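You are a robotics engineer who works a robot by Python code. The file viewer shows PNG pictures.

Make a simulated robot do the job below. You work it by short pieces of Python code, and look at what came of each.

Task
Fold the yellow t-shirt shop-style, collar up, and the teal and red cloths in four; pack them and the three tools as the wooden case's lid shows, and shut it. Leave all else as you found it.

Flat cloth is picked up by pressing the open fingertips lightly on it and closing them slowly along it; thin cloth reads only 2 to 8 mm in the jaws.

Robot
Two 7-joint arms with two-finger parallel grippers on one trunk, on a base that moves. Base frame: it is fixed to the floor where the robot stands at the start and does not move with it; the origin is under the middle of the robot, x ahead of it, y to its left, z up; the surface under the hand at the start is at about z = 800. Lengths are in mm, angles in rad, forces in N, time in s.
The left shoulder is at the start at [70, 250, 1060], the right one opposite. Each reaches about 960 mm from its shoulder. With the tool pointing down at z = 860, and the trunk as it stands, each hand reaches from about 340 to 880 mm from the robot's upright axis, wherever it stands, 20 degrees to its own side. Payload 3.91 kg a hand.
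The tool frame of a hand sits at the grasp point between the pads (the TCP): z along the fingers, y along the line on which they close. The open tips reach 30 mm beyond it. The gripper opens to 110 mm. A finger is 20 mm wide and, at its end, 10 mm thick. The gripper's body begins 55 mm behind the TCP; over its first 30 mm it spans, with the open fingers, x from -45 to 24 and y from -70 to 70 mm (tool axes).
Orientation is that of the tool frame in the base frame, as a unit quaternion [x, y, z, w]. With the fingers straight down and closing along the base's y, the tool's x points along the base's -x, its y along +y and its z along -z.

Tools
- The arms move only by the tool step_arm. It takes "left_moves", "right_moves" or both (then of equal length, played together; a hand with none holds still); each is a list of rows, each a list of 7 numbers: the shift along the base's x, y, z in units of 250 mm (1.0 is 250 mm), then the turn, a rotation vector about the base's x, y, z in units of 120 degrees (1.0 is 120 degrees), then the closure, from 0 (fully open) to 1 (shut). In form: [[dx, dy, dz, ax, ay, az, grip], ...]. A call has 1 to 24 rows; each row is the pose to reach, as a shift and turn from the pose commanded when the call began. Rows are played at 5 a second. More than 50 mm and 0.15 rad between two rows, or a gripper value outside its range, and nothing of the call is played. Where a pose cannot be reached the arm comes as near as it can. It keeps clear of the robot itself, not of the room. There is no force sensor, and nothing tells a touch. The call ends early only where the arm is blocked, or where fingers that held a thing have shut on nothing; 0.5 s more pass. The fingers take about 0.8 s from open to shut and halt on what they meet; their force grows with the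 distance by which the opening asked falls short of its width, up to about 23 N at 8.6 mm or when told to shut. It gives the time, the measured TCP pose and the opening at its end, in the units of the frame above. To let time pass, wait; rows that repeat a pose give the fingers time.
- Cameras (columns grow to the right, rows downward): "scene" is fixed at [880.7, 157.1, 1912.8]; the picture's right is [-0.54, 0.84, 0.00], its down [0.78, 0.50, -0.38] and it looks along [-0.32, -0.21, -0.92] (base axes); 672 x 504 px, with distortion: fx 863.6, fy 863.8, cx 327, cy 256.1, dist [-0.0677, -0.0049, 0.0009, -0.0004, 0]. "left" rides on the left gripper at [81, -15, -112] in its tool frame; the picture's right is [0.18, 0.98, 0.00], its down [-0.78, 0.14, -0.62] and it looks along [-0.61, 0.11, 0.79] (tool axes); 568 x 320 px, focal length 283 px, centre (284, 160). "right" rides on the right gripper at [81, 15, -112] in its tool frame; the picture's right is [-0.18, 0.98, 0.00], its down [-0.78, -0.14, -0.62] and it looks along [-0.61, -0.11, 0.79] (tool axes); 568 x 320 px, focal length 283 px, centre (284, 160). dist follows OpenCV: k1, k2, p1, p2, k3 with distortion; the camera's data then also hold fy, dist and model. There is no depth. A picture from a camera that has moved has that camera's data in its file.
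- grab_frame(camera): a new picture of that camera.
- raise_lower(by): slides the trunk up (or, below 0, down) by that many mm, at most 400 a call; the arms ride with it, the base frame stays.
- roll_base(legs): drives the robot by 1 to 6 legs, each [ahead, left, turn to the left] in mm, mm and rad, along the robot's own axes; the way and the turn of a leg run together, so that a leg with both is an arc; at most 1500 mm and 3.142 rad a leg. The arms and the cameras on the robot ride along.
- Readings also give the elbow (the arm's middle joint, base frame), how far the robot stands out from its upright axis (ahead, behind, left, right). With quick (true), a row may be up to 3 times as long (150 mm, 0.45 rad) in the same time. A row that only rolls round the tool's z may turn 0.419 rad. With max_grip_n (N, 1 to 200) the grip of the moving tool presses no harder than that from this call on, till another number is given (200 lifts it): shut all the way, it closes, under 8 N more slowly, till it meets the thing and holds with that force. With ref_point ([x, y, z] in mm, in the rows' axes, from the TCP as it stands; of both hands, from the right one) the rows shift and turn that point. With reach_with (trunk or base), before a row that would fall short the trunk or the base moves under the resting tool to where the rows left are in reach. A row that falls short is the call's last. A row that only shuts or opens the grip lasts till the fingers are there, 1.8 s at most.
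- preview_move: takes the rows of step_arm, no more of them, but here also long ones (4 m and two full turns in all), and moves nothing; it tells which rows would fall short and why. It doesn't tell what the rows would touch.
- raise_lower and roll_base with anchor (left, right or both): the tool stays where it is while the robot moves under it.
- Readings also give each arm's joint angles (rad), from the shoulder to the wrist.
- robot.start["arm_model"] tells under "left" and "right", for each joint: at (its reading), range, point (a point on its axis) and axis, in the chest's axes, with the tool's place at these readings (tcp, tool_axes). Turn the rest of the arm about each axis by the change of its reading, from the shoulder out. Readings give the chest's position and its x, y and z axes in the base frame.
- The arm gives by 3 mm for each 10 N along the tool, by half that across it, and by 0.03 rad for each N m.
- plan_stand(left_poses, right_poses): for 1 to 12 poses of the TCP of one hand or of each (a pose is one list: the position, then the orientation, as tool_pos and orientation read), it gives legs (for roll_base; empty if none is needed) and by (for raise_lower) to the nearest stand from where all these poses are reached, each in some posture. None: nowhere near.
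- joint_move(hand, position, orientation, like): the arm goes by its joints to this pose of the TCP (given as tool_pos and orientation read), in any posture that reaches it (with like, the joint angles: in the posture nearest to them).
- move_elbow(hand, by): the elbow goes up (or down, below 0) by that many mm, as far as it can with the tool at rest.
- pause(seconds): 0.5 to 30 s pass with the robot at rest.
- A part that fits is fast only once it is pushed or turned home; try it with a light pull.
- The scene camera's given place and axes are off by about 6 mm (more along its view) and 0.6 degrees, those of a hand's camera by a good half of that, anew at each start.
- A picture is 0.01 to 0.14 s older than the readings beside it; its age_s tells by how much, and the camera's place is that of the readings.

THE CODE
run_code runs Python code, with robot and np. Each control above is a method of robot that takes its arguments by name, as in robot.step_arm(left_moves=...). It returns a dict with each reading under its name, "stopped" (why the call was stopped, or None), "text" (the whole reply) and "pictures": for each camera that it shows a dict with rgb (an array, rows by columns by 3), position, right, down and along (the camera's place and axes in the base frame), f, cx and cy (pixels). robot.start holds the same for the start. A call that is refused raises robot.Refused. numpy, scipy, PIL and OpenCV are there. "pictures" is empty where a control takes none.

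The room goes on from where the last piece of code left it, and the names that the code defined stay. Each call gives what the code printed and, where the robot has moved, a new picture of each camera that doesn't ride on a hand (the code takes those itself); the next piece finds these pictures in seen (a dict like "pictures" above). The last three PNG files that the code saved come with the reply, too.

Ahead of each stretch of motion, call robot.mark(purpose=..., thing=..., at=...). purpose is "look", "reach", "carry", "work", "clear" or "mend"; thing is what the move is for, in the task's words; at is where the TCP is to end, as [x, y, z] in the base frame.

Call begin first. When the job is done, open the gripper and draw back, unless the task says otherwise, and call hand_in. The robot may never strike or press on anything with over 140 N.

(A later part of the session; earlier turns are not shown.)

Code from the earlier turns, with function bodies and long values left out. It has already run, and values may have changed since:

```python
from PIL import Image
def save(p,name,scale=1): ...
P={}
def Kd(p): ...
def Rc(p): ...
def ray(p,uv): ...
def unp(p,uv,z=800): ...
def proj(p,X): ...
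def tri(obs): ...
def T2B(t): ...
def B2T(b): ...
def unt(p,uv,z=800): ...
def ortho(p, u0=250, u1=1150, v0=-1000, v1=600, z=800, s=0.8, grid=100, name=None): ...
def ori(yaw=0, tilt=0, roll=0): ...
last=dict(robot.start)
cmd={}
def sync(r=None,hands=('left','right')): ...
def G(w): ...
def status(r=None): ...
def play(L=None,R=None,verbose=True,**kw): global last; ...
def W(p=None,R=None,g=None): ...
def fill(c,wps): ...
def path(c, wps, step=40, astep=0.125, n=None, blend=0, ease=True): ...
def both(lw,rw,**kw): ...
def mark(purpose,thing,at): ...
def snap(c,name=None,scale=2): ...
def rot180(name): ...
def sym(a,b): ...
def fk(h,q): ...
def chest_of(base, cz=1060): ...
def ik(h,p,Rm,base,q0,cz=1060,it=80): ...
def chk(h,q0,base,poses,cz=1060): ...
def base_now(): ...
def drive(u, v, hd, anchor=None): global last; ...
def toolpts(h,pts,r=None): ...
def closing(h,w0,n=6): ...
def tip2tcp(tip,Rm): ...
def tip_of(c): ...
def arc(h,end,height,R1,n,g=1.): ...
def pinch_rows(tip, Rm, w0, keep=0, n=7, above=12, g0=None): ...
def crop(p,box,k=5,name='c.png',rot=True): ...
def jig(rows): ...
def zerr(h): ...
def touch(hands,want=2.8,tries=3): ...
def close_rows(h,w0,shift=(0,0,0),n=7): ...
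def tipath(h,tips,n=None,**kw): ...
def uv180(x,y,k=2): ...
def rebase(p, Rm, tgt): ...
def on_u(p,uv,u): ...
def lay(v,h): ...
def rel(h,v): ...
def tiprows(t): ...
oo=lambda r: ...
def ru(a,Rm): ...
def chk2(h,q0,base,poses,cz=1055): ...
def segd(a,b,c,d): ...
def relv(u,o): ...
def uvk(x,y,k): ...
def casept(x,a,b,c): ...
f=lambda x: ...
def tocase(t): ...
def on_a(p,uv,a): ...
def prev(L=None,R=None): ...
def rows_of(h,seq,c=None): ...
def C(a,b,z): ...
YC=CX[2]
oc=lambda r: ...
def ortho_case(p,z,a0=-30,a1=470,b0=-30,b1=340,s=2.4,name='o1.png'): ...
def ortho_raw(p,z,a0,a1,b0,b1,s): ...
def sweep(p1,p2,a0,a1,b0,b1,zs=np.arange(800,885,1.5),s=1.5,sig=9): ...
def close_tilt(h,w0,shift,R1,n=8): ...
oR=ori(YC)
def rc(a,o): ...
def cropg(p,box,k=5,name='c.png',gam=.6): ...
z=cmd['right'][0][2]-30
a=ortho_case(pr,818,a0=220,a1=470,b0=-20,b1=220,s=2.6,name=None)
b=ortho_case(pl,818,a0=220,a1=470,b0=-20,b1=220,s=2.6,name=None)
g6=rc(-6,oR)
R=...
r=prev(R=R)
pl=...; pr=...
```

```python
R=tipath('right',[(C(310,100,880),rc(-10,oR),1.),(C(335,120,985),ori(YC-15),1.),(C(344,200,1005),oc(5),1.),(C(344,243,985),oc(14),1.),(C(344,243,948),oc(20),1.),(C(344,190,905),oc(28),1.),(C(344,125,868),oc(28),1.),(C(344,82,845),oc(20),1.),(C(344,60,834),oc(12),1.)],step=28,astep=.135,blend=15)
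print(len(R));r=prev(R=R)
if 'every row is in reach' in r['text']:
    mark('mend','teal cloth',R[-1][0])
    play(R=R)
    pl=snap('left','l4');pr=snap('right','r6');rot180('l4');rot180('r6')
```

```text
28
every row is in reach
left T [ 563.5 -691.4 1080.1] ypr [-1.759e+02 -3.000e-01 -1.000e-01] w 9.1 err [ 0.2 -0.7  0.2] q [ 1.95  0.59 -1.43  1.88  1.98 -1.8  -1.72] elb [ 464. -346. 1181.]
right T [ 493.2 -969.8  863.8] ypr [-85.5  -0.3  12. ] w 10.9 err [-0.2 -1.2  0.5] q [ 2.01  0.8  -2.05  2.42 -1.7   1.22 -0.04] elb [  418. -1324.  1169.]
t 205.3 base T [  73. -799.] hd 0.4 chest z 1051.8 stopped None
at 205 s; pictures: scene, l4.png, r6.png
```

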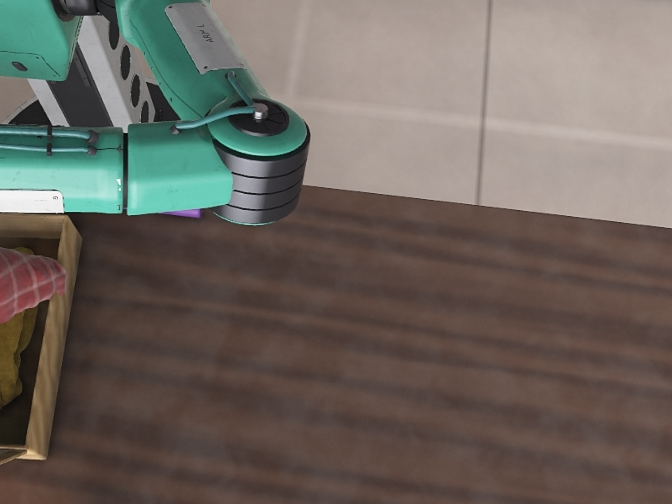

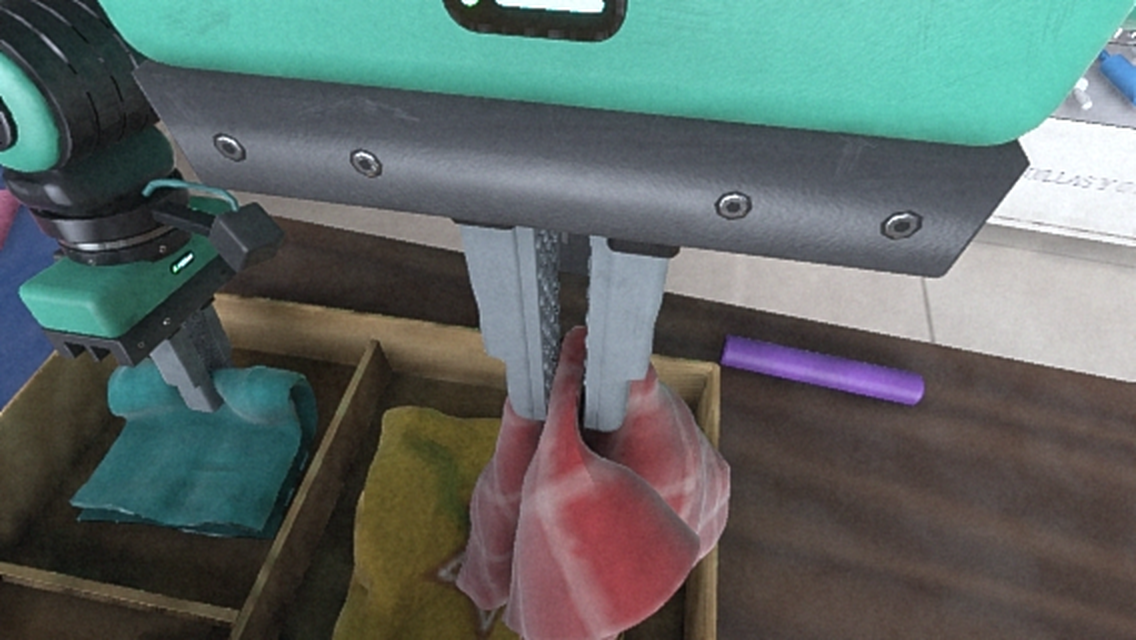

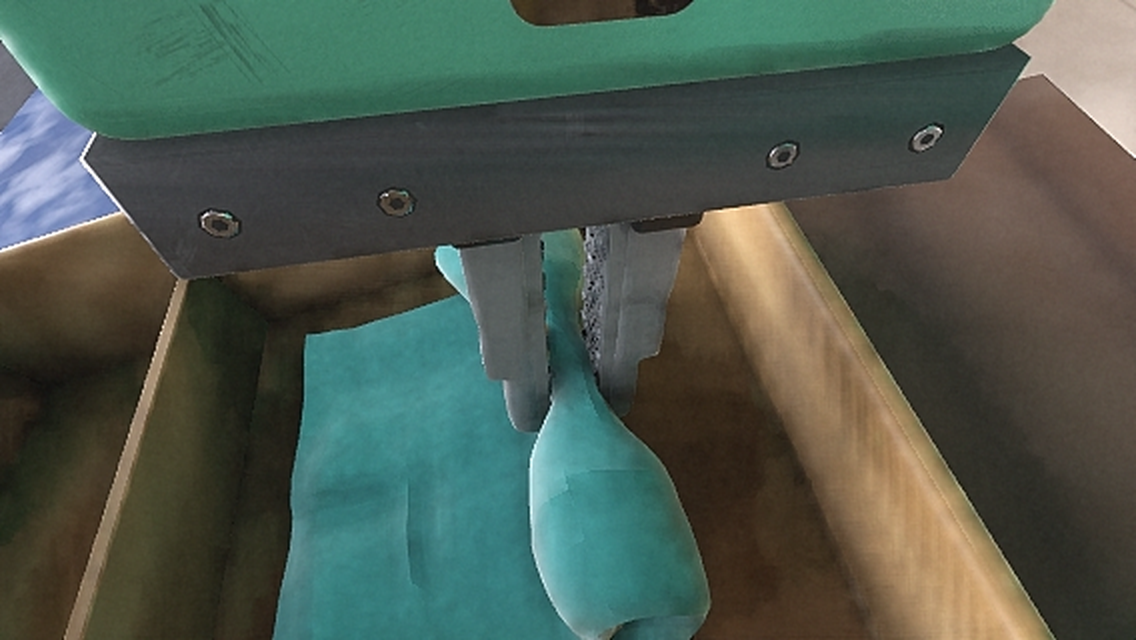

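```python
R=tiprows([(C(344,60,834),oc(9),G(24)),(C(344,61,834),oc(4),G(42)),(C(344,61,832),oc(0),G(46)),(C(344,54,831),oc(0),G(38)),(C(344,47,832),oc(0),G(28)),(C(344,47,852),oc(0),G(28)),(C(344,55,890),oc(0),G(34))])
R+=tipath(R[-1],[(C(380,90,960),oc(0),G(50)),(C(570,110,1010),ori(YC-25),G(60))],step=45,astep=.14,blend=20)
r=prev(R=R)
mark('clear','teal cloth',R[-1][0])
play(R=R)
pl=snap('left','l4');pr=snap('right','r6');rot180('l4');rot180('r6')
a=ortho_case(pr,818,a0=220,a1=470,b0=-20,b1=220,s=2.6,name=None);b=ortho_case(pl,818,a0=220,a1=470,b0=-20,b1=220,s=2.6,name=None)
Image.fromarray(np.hstack([a,b])).save('o1.png')
```

```text
every row is in reach
left T [ 563.5 -692.1 1080. ] ypr [-1.759e+02 -3.000e-01 -1.000e-01] w 9.1 err [ 0.2 -1.3  0.1] q [ 1.94  0.59 -1.43  1.88  1.98 -1.8  -1.72] elb [ 464. -345. 1181.]
right T [  566.4 -1191.   1040.1] ypr [-20.6  -0.3   0.1] w 60.6 err [-0.5 -1.4  0.1] q [ 2.18  1.21 -1.81  1.93 -1.25  1.8  -2.04] elb [  285. -1417.  1141.]
t 210.5 base T [  73. -799.] hd 0.4 chest z 1052.7 stopped None
at 210 s; pictures: scene, l4.png, r6.png, o1.png
```

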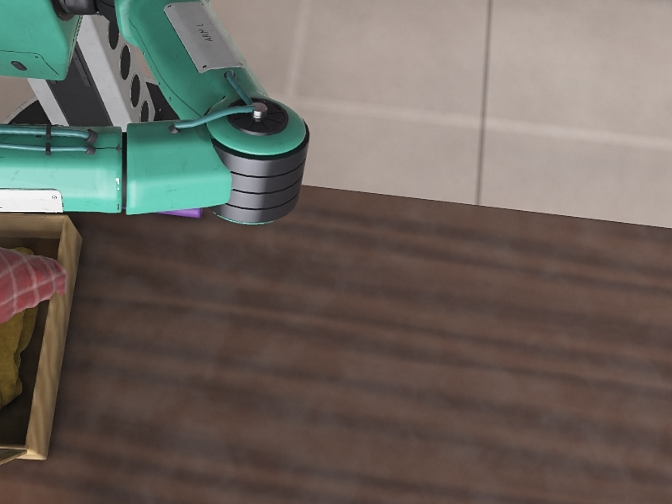

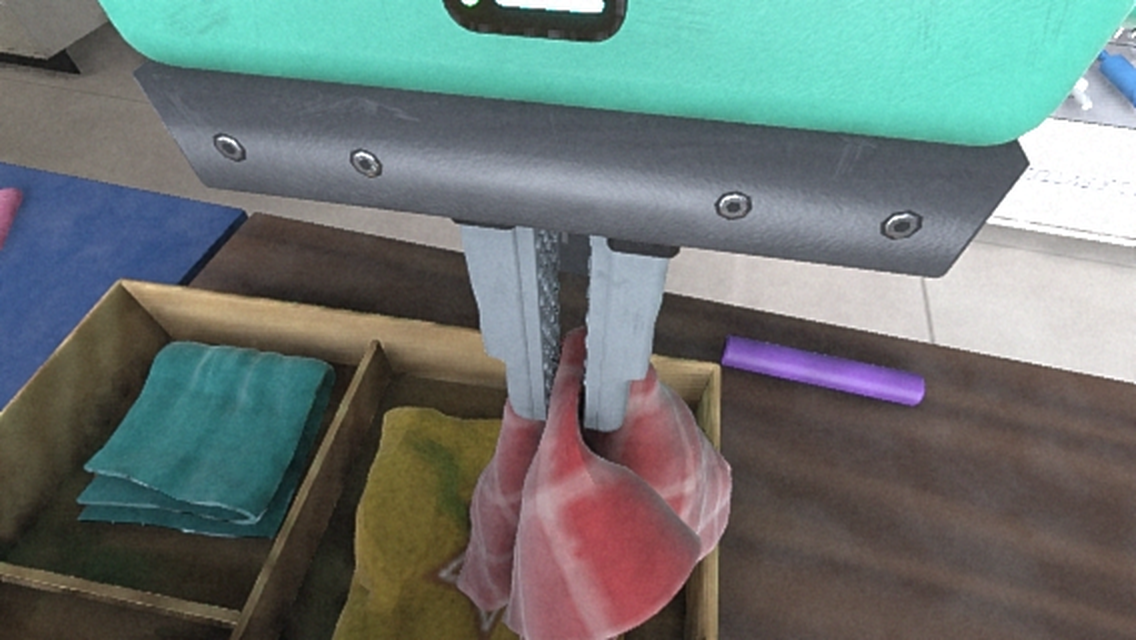

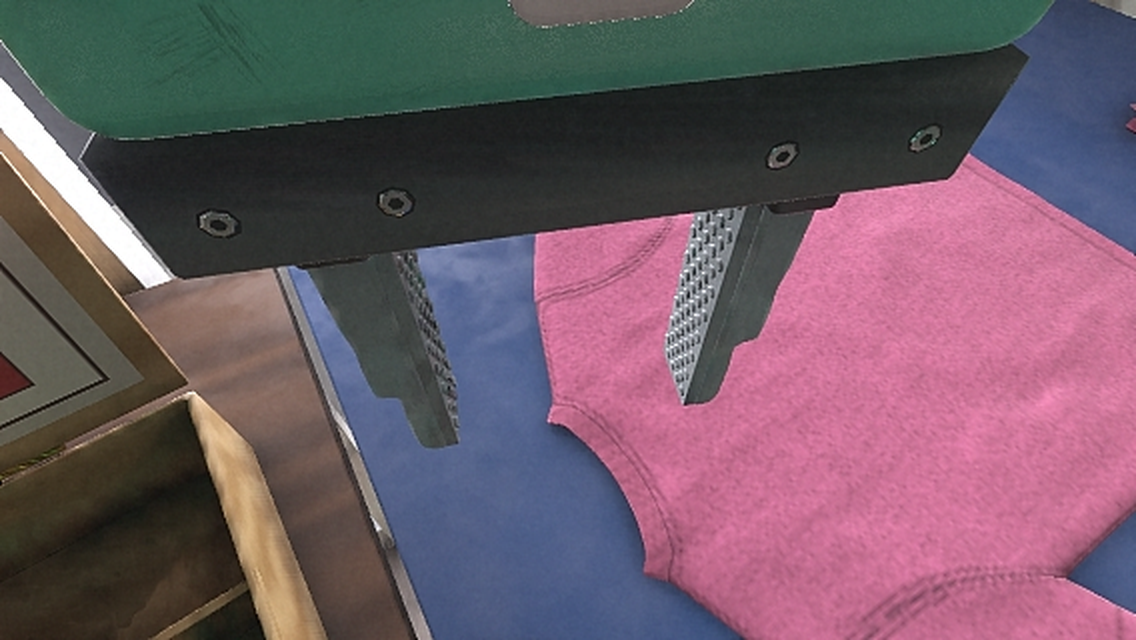

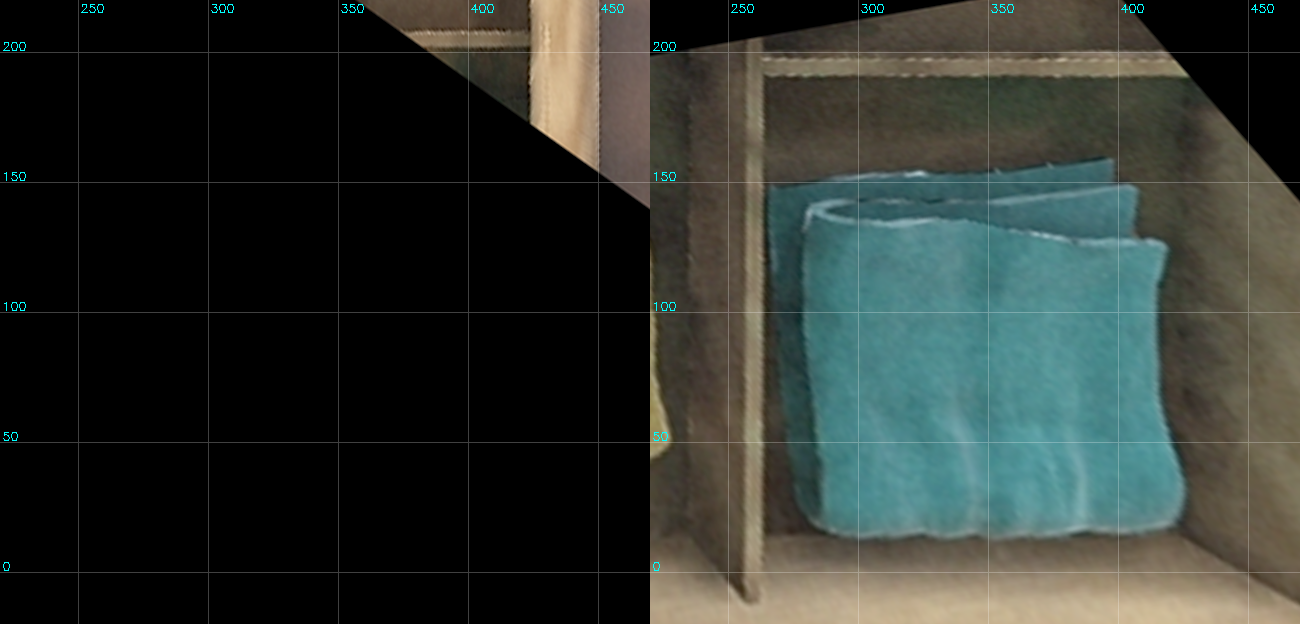

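```python
L=tipath('left',[(C(200,50,1050),ori(YC-140),1.),(C(340,-30,1030),oc(-6),1.),(C(344,-48,965),oc(-14),1.),(C(344,5,925),oc(-28),1.),(C(344,70,890),oc(-32),1.),(C(344,118,860),oc(-28),1.),(C(344,148,845),oc(-24),1.)],step=30,astep=.13,blend=15)
print(len(L));r=prev(L=L)
if 'every row is in reach' in r['text']:
    mark('carry','red cloth',L[-1][0])
    play(L=L)
    pl=snap('left','l4',2.5);rot180('l4')
```

```text
24
every row is in reach
left T [ 599.5 -960.6  872.1] ypr [-85.6  -0.1 -24.3] w 2.2 err [-0.1 -0.2 -0.3] q [ 1.74 -0.12 -1.83  1.18  2.24 -1.5  -0.31] elb [ 536. -615. 1114.]
right T [  566.8 -1190.4  1039.8] ypr [-20.6  -0.3   0.1] w 60.6 err [-0.1 -0.8 -0.2] q [ 2.2   1.2  -1.84  1.93 -1.25  1.79 -2.04] elb [  285. -1416.  1145.]
t 216.3 base T [  73. -799.] hd 0.4 chest z 1052.8 stopped None
at 216 s; pictures: scene, l4.png
```

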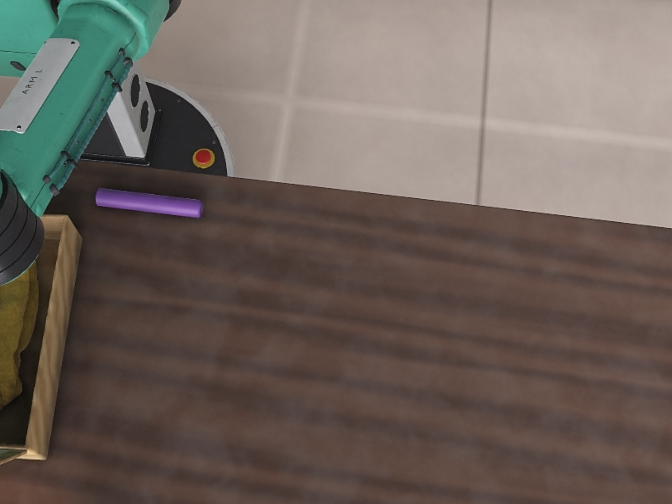

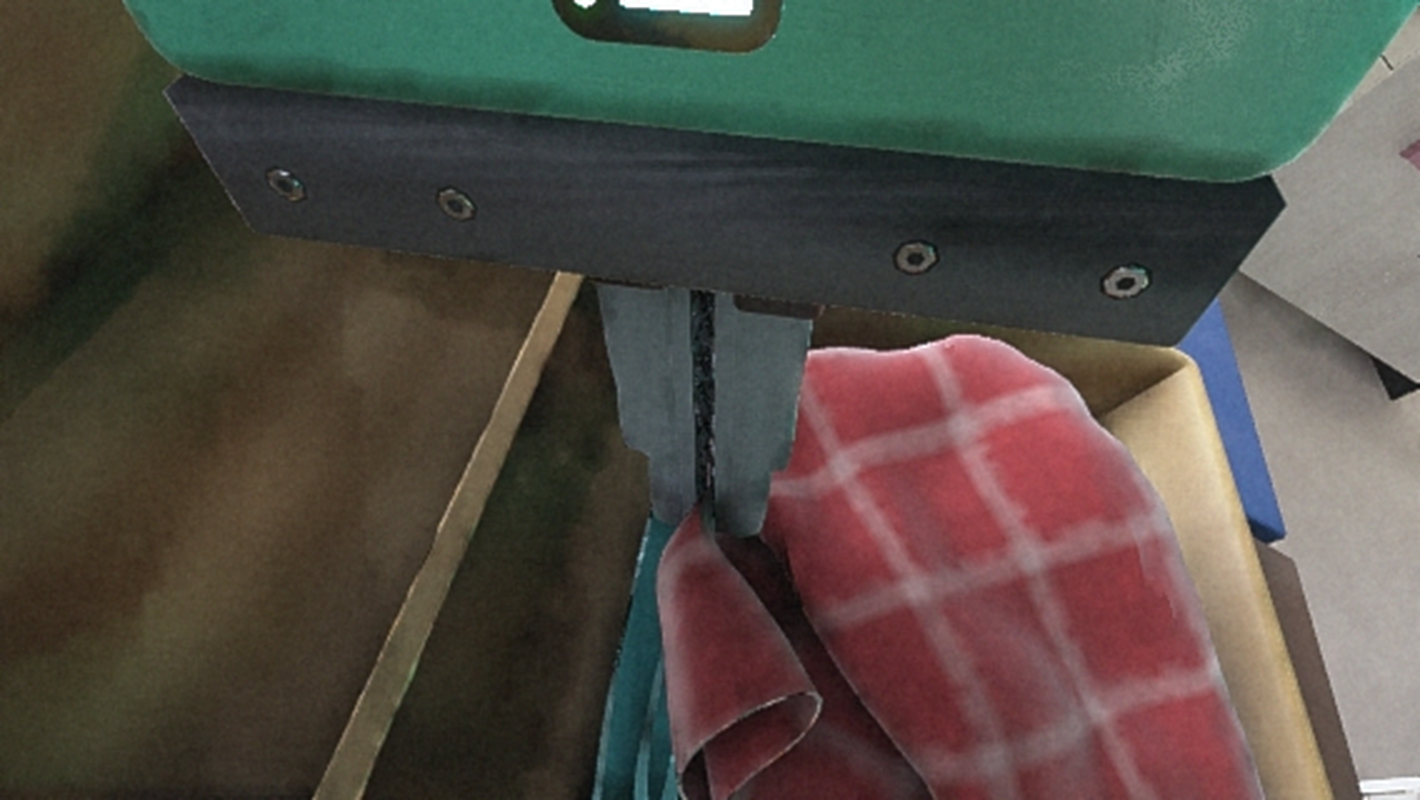

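```python
L=tiprows([(C(344,156,843),oc(-24),1.),(C(344,160,842),oc(-22),1.),(C(344,158,843),oc(-15),G(20)),(C(344,154,843),oc(-7),G(40)),(C(344,158,850),oc(0),G(40)),(C(344,166,856),oc(0),G(40)),(C(340,165,885),oc(0),G(50))])
L+=tipath(L[-1],[(C(275,100,950),oc(0),G(100))],n=4,ease=False)
mark('clear','red cloth',L[-1][0])
play(L=L)
pl=snap('left','l4',2.5);rot180('l4')
ortho_case(pl,830,a0=220,a1=470,b0=-20,b1=220,s=3.6);
```

```text
left T [ 533.4 -897.   980.3] ypr [-85.5   0.2   0.1] w 99.8 err [-0.8 -0.8  0.3] q [ 2.12  0.08 -1.82  1.74  2.09 -1.31  0.02] elb [ 491. -536. 1256.]
right T [  566.9 -1190.4  1039.7] ypr [-20.6  -0.3   0.1] w 60.6 err [-0.  -0.8 -0.3] q [ 2.2   1.2  -1.84  1.93 -1.25  1.79 -2.05] elb [  285. -1416.  1145.]
t 219.0 base T [  73. -799.] hd 0.4 chest z 1052.7 stopped None
at 219 s; pictures: scene, l4.png, o1.png
```

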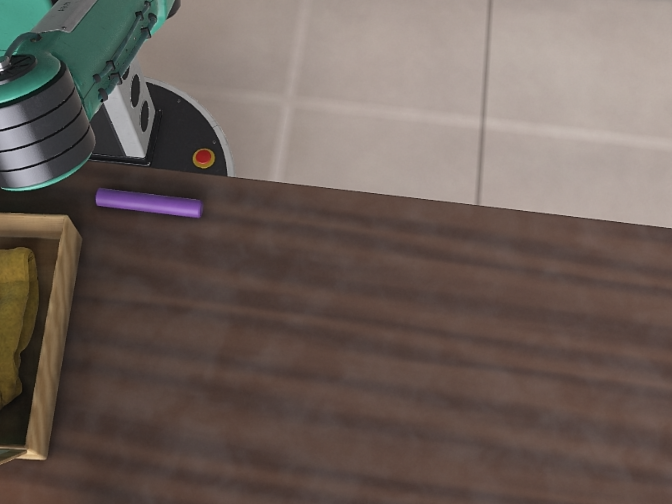

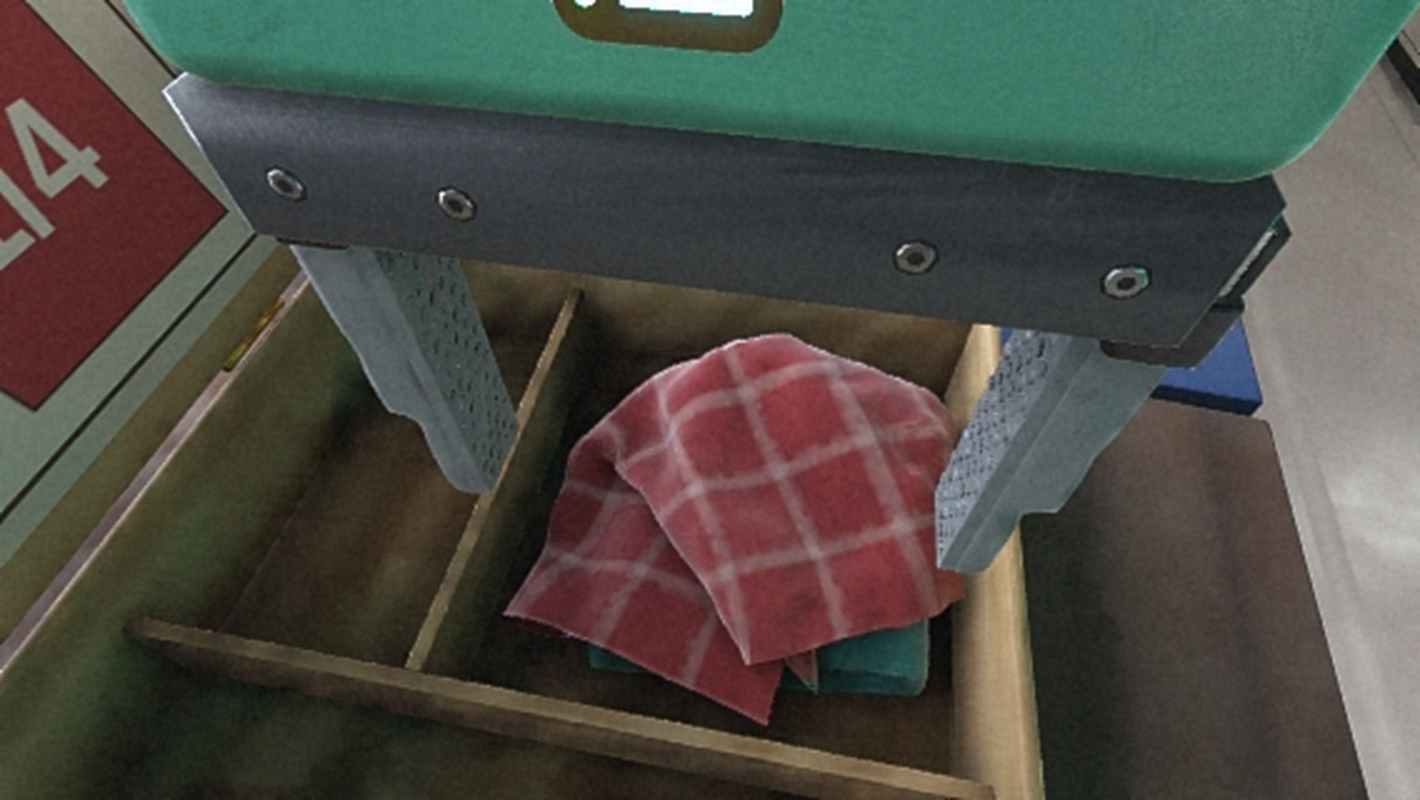

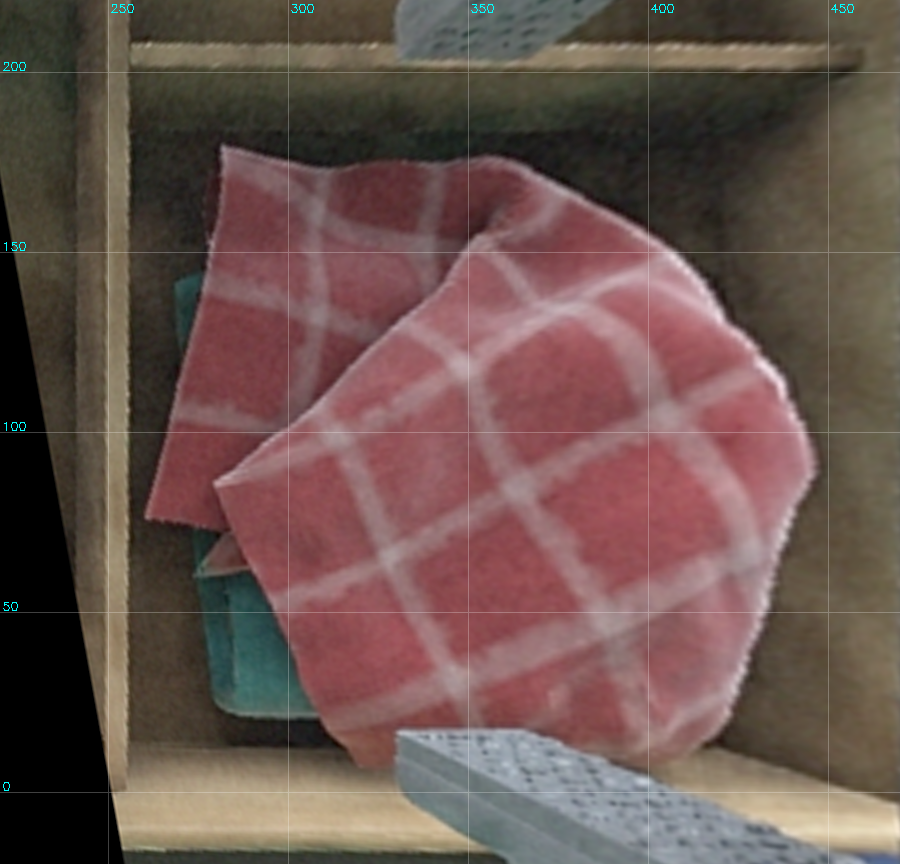

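```python
P['redmess']=pl
oL4=ori(YC)
L=tipath('left',[(C(297,172,880),rc(-2,oL4),G(40))],step=40,astep=.14)
r=prev(L=L)
mark('mend','red cloth',L[-1][0])
play(L=L)
pl=snap('left','l4',2.5);rot180('l4')
ortho_case(pl,820,a0=220,a1=470,b0=60,b1=260,s=3.6);
```

```text
every row is in reach
left T [ 607.3 -912.1  910.2] ypr [ 4.4 -0.2 -2. ] w 39.8 err [-0.3 -0.6  0.2] q [ 2.15 -0.06 -2.14  1.54  2.26 -1.05  1.32] elb [ 484. -591. 1263.]
right T [  566.9 -1190.3  1039.8] ypr [-20.6  -0.3   0.1] w 60.6 err [ 0.  -0.7 -0.2] q [ 2.2   1.2  -1.84  1.93 -1.25  1.79 -2.04] elb [  285. -1416.  1145.]
t 222.0 base T [  73. -799.] hd 0.4 chest z 1052.6 stopped None
at 222 s; pictures: scene, l4.png, o1.png
```

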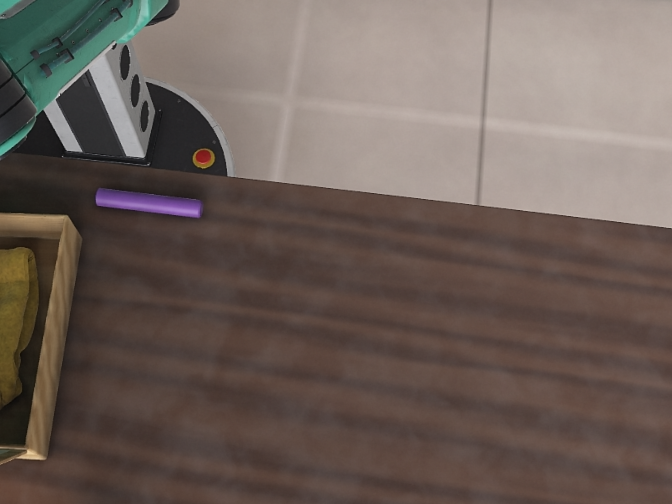

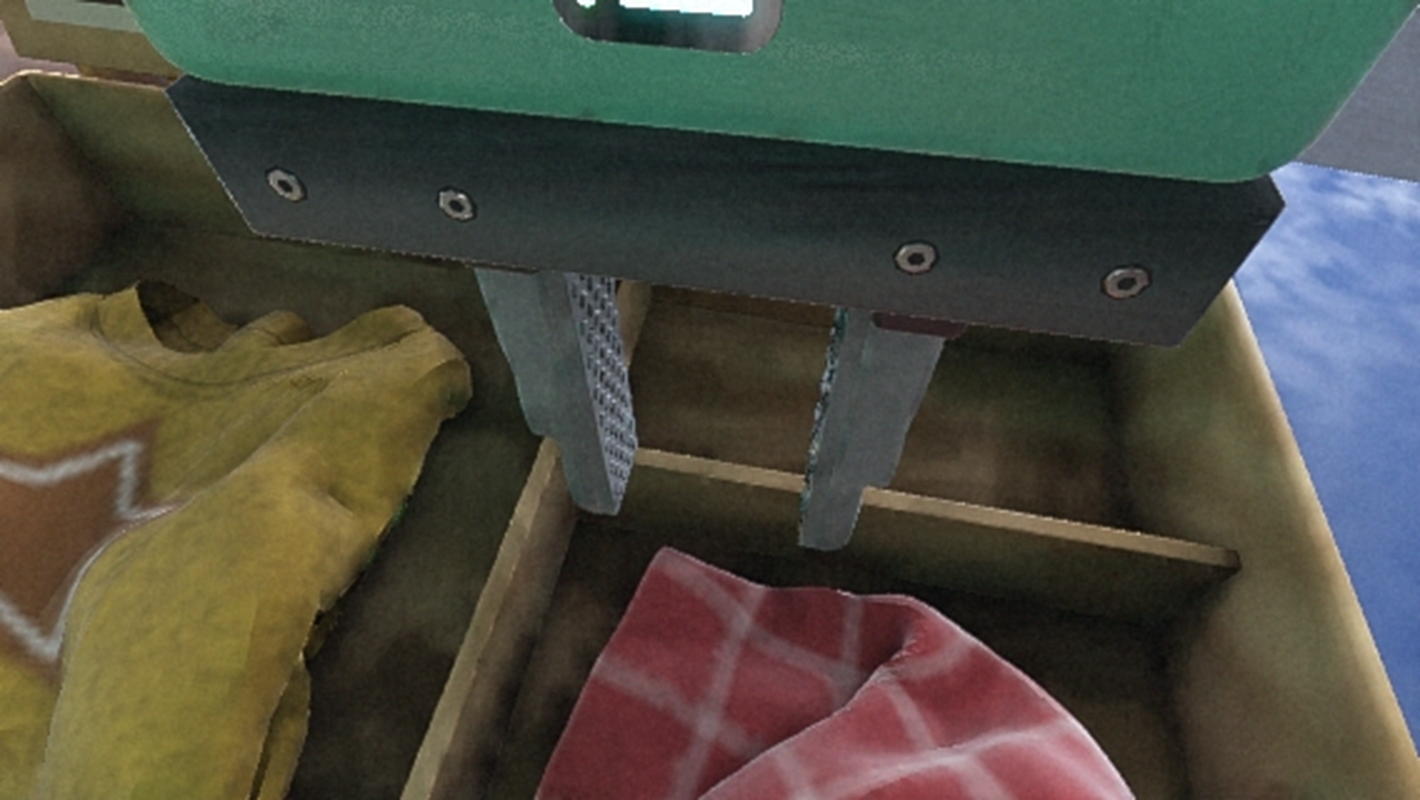

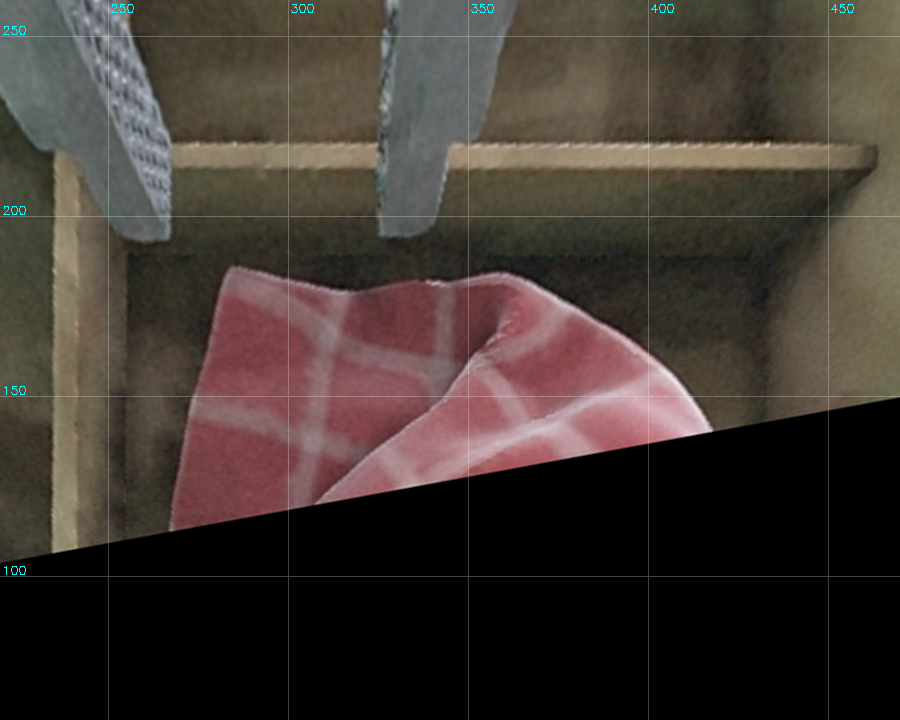

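```python
g2=rc(-2,oL4)
mark('mend','red cloth',C(305,169,836))
L=tiprows([(C(296,169,z),g2,G(40)) for z in (850,828,814,805.5)])
play(L=L,verbose=False);touch(['left'])
ea=C(1,0,800)-C(0,0,800);eb=C(0,1,800)-C(0,0,800)
play(L=close_rows('left',40,ea*10))
pl=snap('left','l5');rot180('l5')
if last['left_gripper_width']>1.5:
    L=tipath('left',[(C(312,160,860),oL4,1.),(C(325,120,960),oL4,1.)],step=28,blend=15)
    play(L=L)
    pl=snap('left','l4');rot180('l4')
```

```text
touch {'left': (836.0, np.float64(3.5))}
left T [ 605.3 -920.7  836.6] ypr [ 4.7  0.  -2.1] w 10.2 err [-0.   0.1  4.1] q [ 2.04 -0.11 -2.19  1.54  2.17 -0.95  1.39] elb [ 505. -611. 1221.]
right T [  566.9 -1190.2  1040.1] ypr [-20.6  -0.3   0.1] w 60.6 err [-0.  -0.6  0.1] q [ 2.2   1.2  -1.84  1.93 -1.25  1.79 -2.05] elb [  285. -1416.  1145.]
t 225.5 base T [  73. -799.] hd 0.4 chest z 1052.9 stopped None
left T [ 557.5 -945.4  990.2] ypr [ 4.7 -0.1 -0.3] w 9.8 err [-0.5 -0.9  0.2] q [ 2.27 -0.09 -2.    1.55  2.34 -1.2   1.41] elb [ 455. -605. 1302.]
right T [  567.1 -1190.6  1039.8] ypr [-20.6  -0.3   0.1] w 60.6 err [ 0.2 -1.  -0.2] q [ 2.2   1.2  -1.84  1.93 -1.25  1.79 -2.04] elb [  285. -1416.  1145.]
t 227.4 base T [  73. -799.] hd 0.4 chest z 1053.4 stopped None
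at 228 s; pictures: scene, l5.png, l4.png
```

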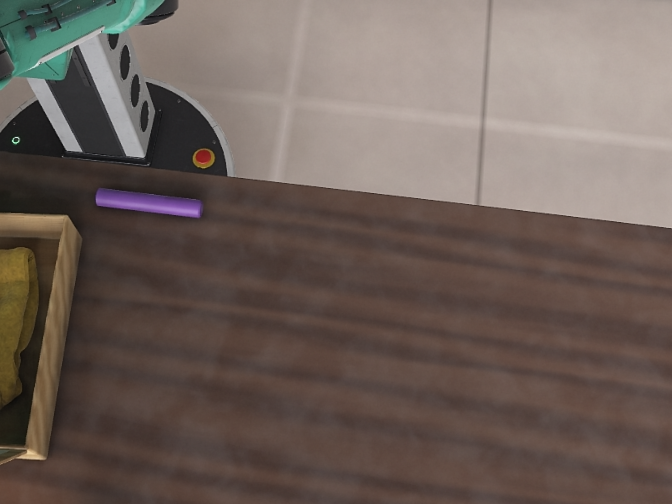

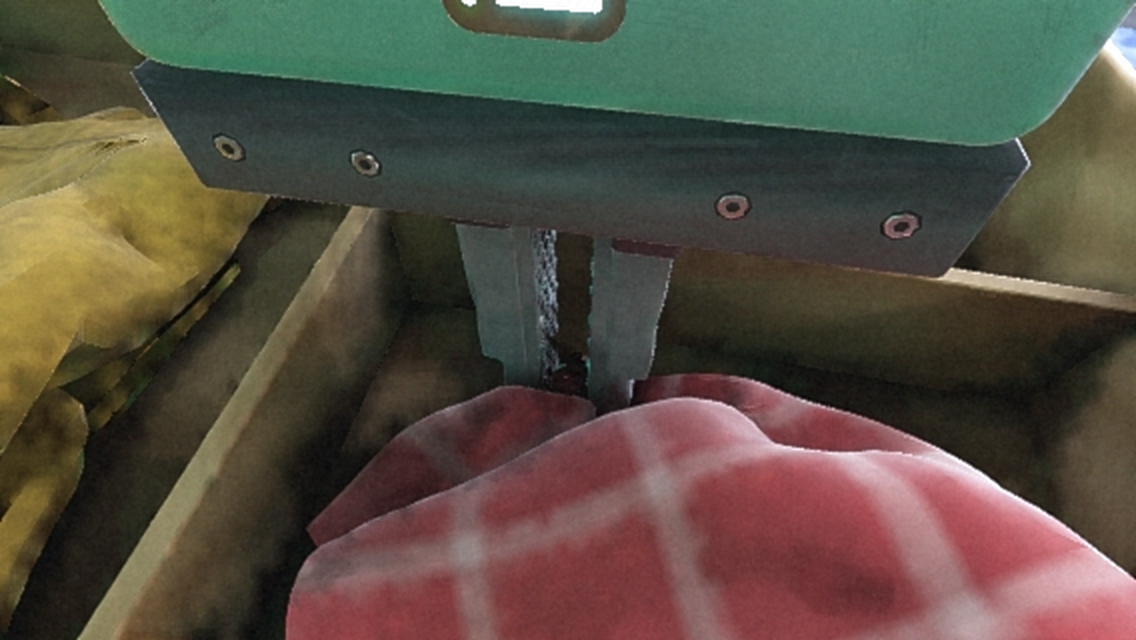

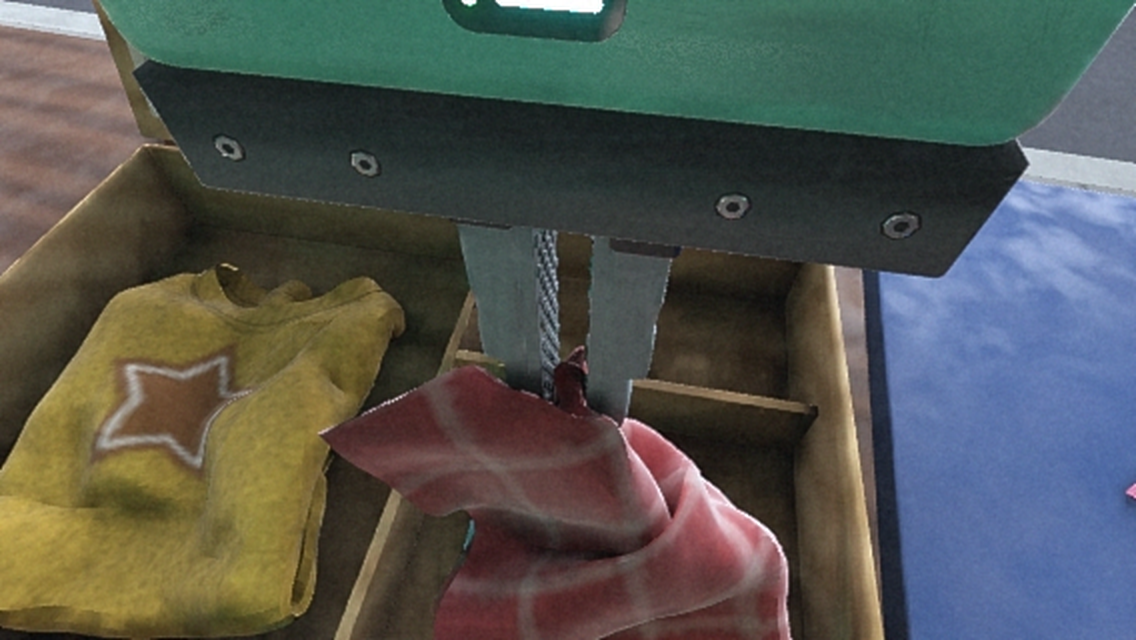

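```python
L=tipath('left',[(C(320,115,1100),oL4,1.),([545,-800,1160],ori(0),1.),([545,-660,1160],ori(0),1.)],step=40,blend=30)
R=[cmd['right']]*5+tipath('right',[(C(380,70,1050),ori(0),G(44))],step=40)
r=prev(L,R)
mark('mend','red cloth',L[-1][0])
play(L,R)
pr=snap('right','r6');rot180('r6')
ortho_case(pr,820,a0=220,a1=470,b0=-20,b1=220,s=3);
sc=snap('scene','sa',1.5)
```

```text
every row is in reach
left T [ 544.4 -660.2 1190.2] ypr [ 0.1 -0.  -0.1] w 9.8 err [-0.6 -0.2  0.2] q [ 2.53  0.58 -1.92  1.75  2.37 -1.66  1.06] elb [ 349. -346. 1332.]
right T [  512.8 -1004.   1080. ] ypr [-0.1  0.1 -0. ] w 45.6 err [ 0.4 -0.8  0. ] q [ 2.24  0.87 -1.72  2.08 -1.02  1.68 -1.92] elb [  367. -1342.  1220.]
t 231.2 base T [  73. -799.] hd 0.4 chest z 1053.3 stopped None
at 232 s; pictures: scene, r6.png, o1.png, sa.png
```

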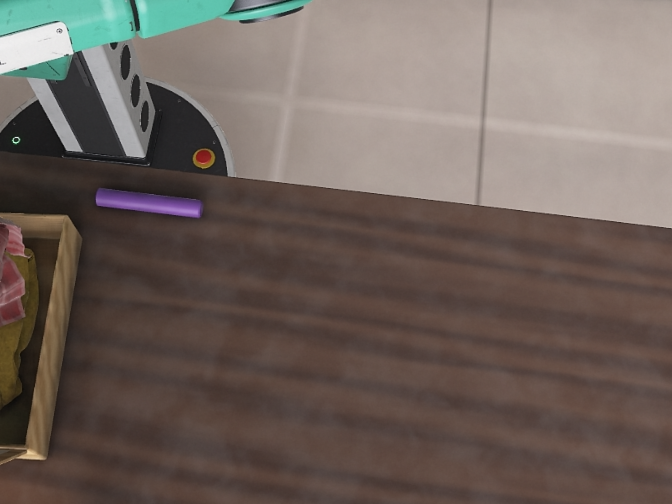

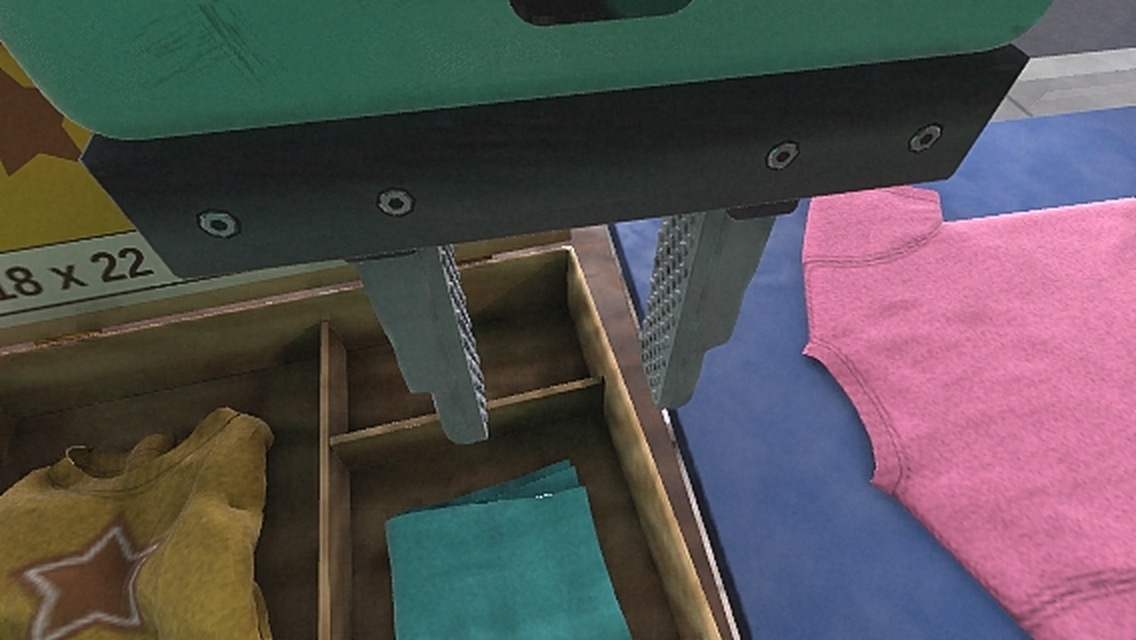

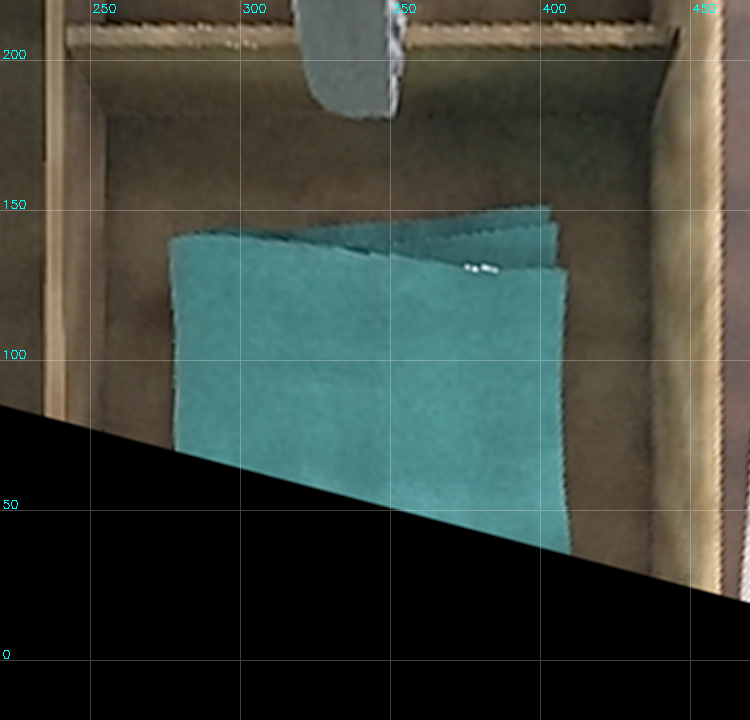

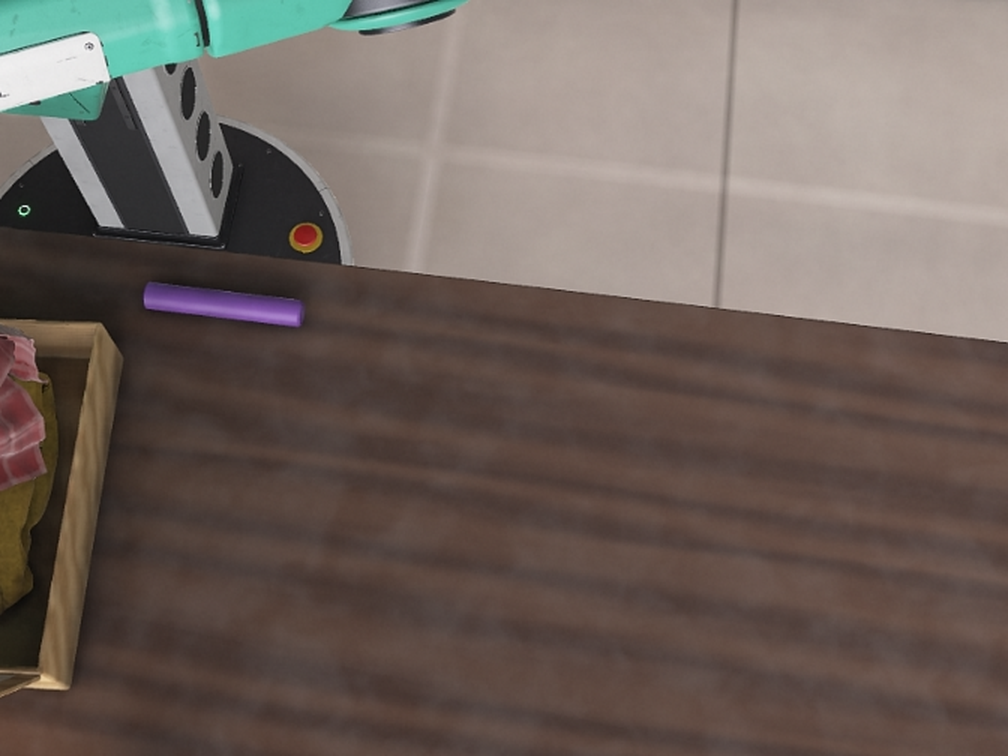

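```python
mark('mend','red cloth',[531,-180,1190])
drive(60,-320,0)
sc=snap('scene','sa')
pl=snap('left','l4');pr=snap('right','r6');rot180('l4');rot180('r6')
```

```text
left T [ 536.6 -196.9 1190.3] ypr [-0.9 -0.  -0.1] w 9.8 err [0. 0. 0.] q [ 2.53  0.58 -1.92  1.75  2.37 -1.67  1.06] elb [ 346.  119. 1331.]
right T [ 498.9 -540.8 1080.1] ypr [-1.   0.1 -0. ] w 45.6 err [0. 0. 0.] q [ 2.24  0.87 -1.72  2.09 -1.02  1.68 -1.92] elb [ 348. -878. 1220.]
t 235.8 base T [  66. -333.] hd -0.7 chest z 1053.3 stopped None
at 237 s; pictures: scene, sa.png, l4.png, r6.png
```

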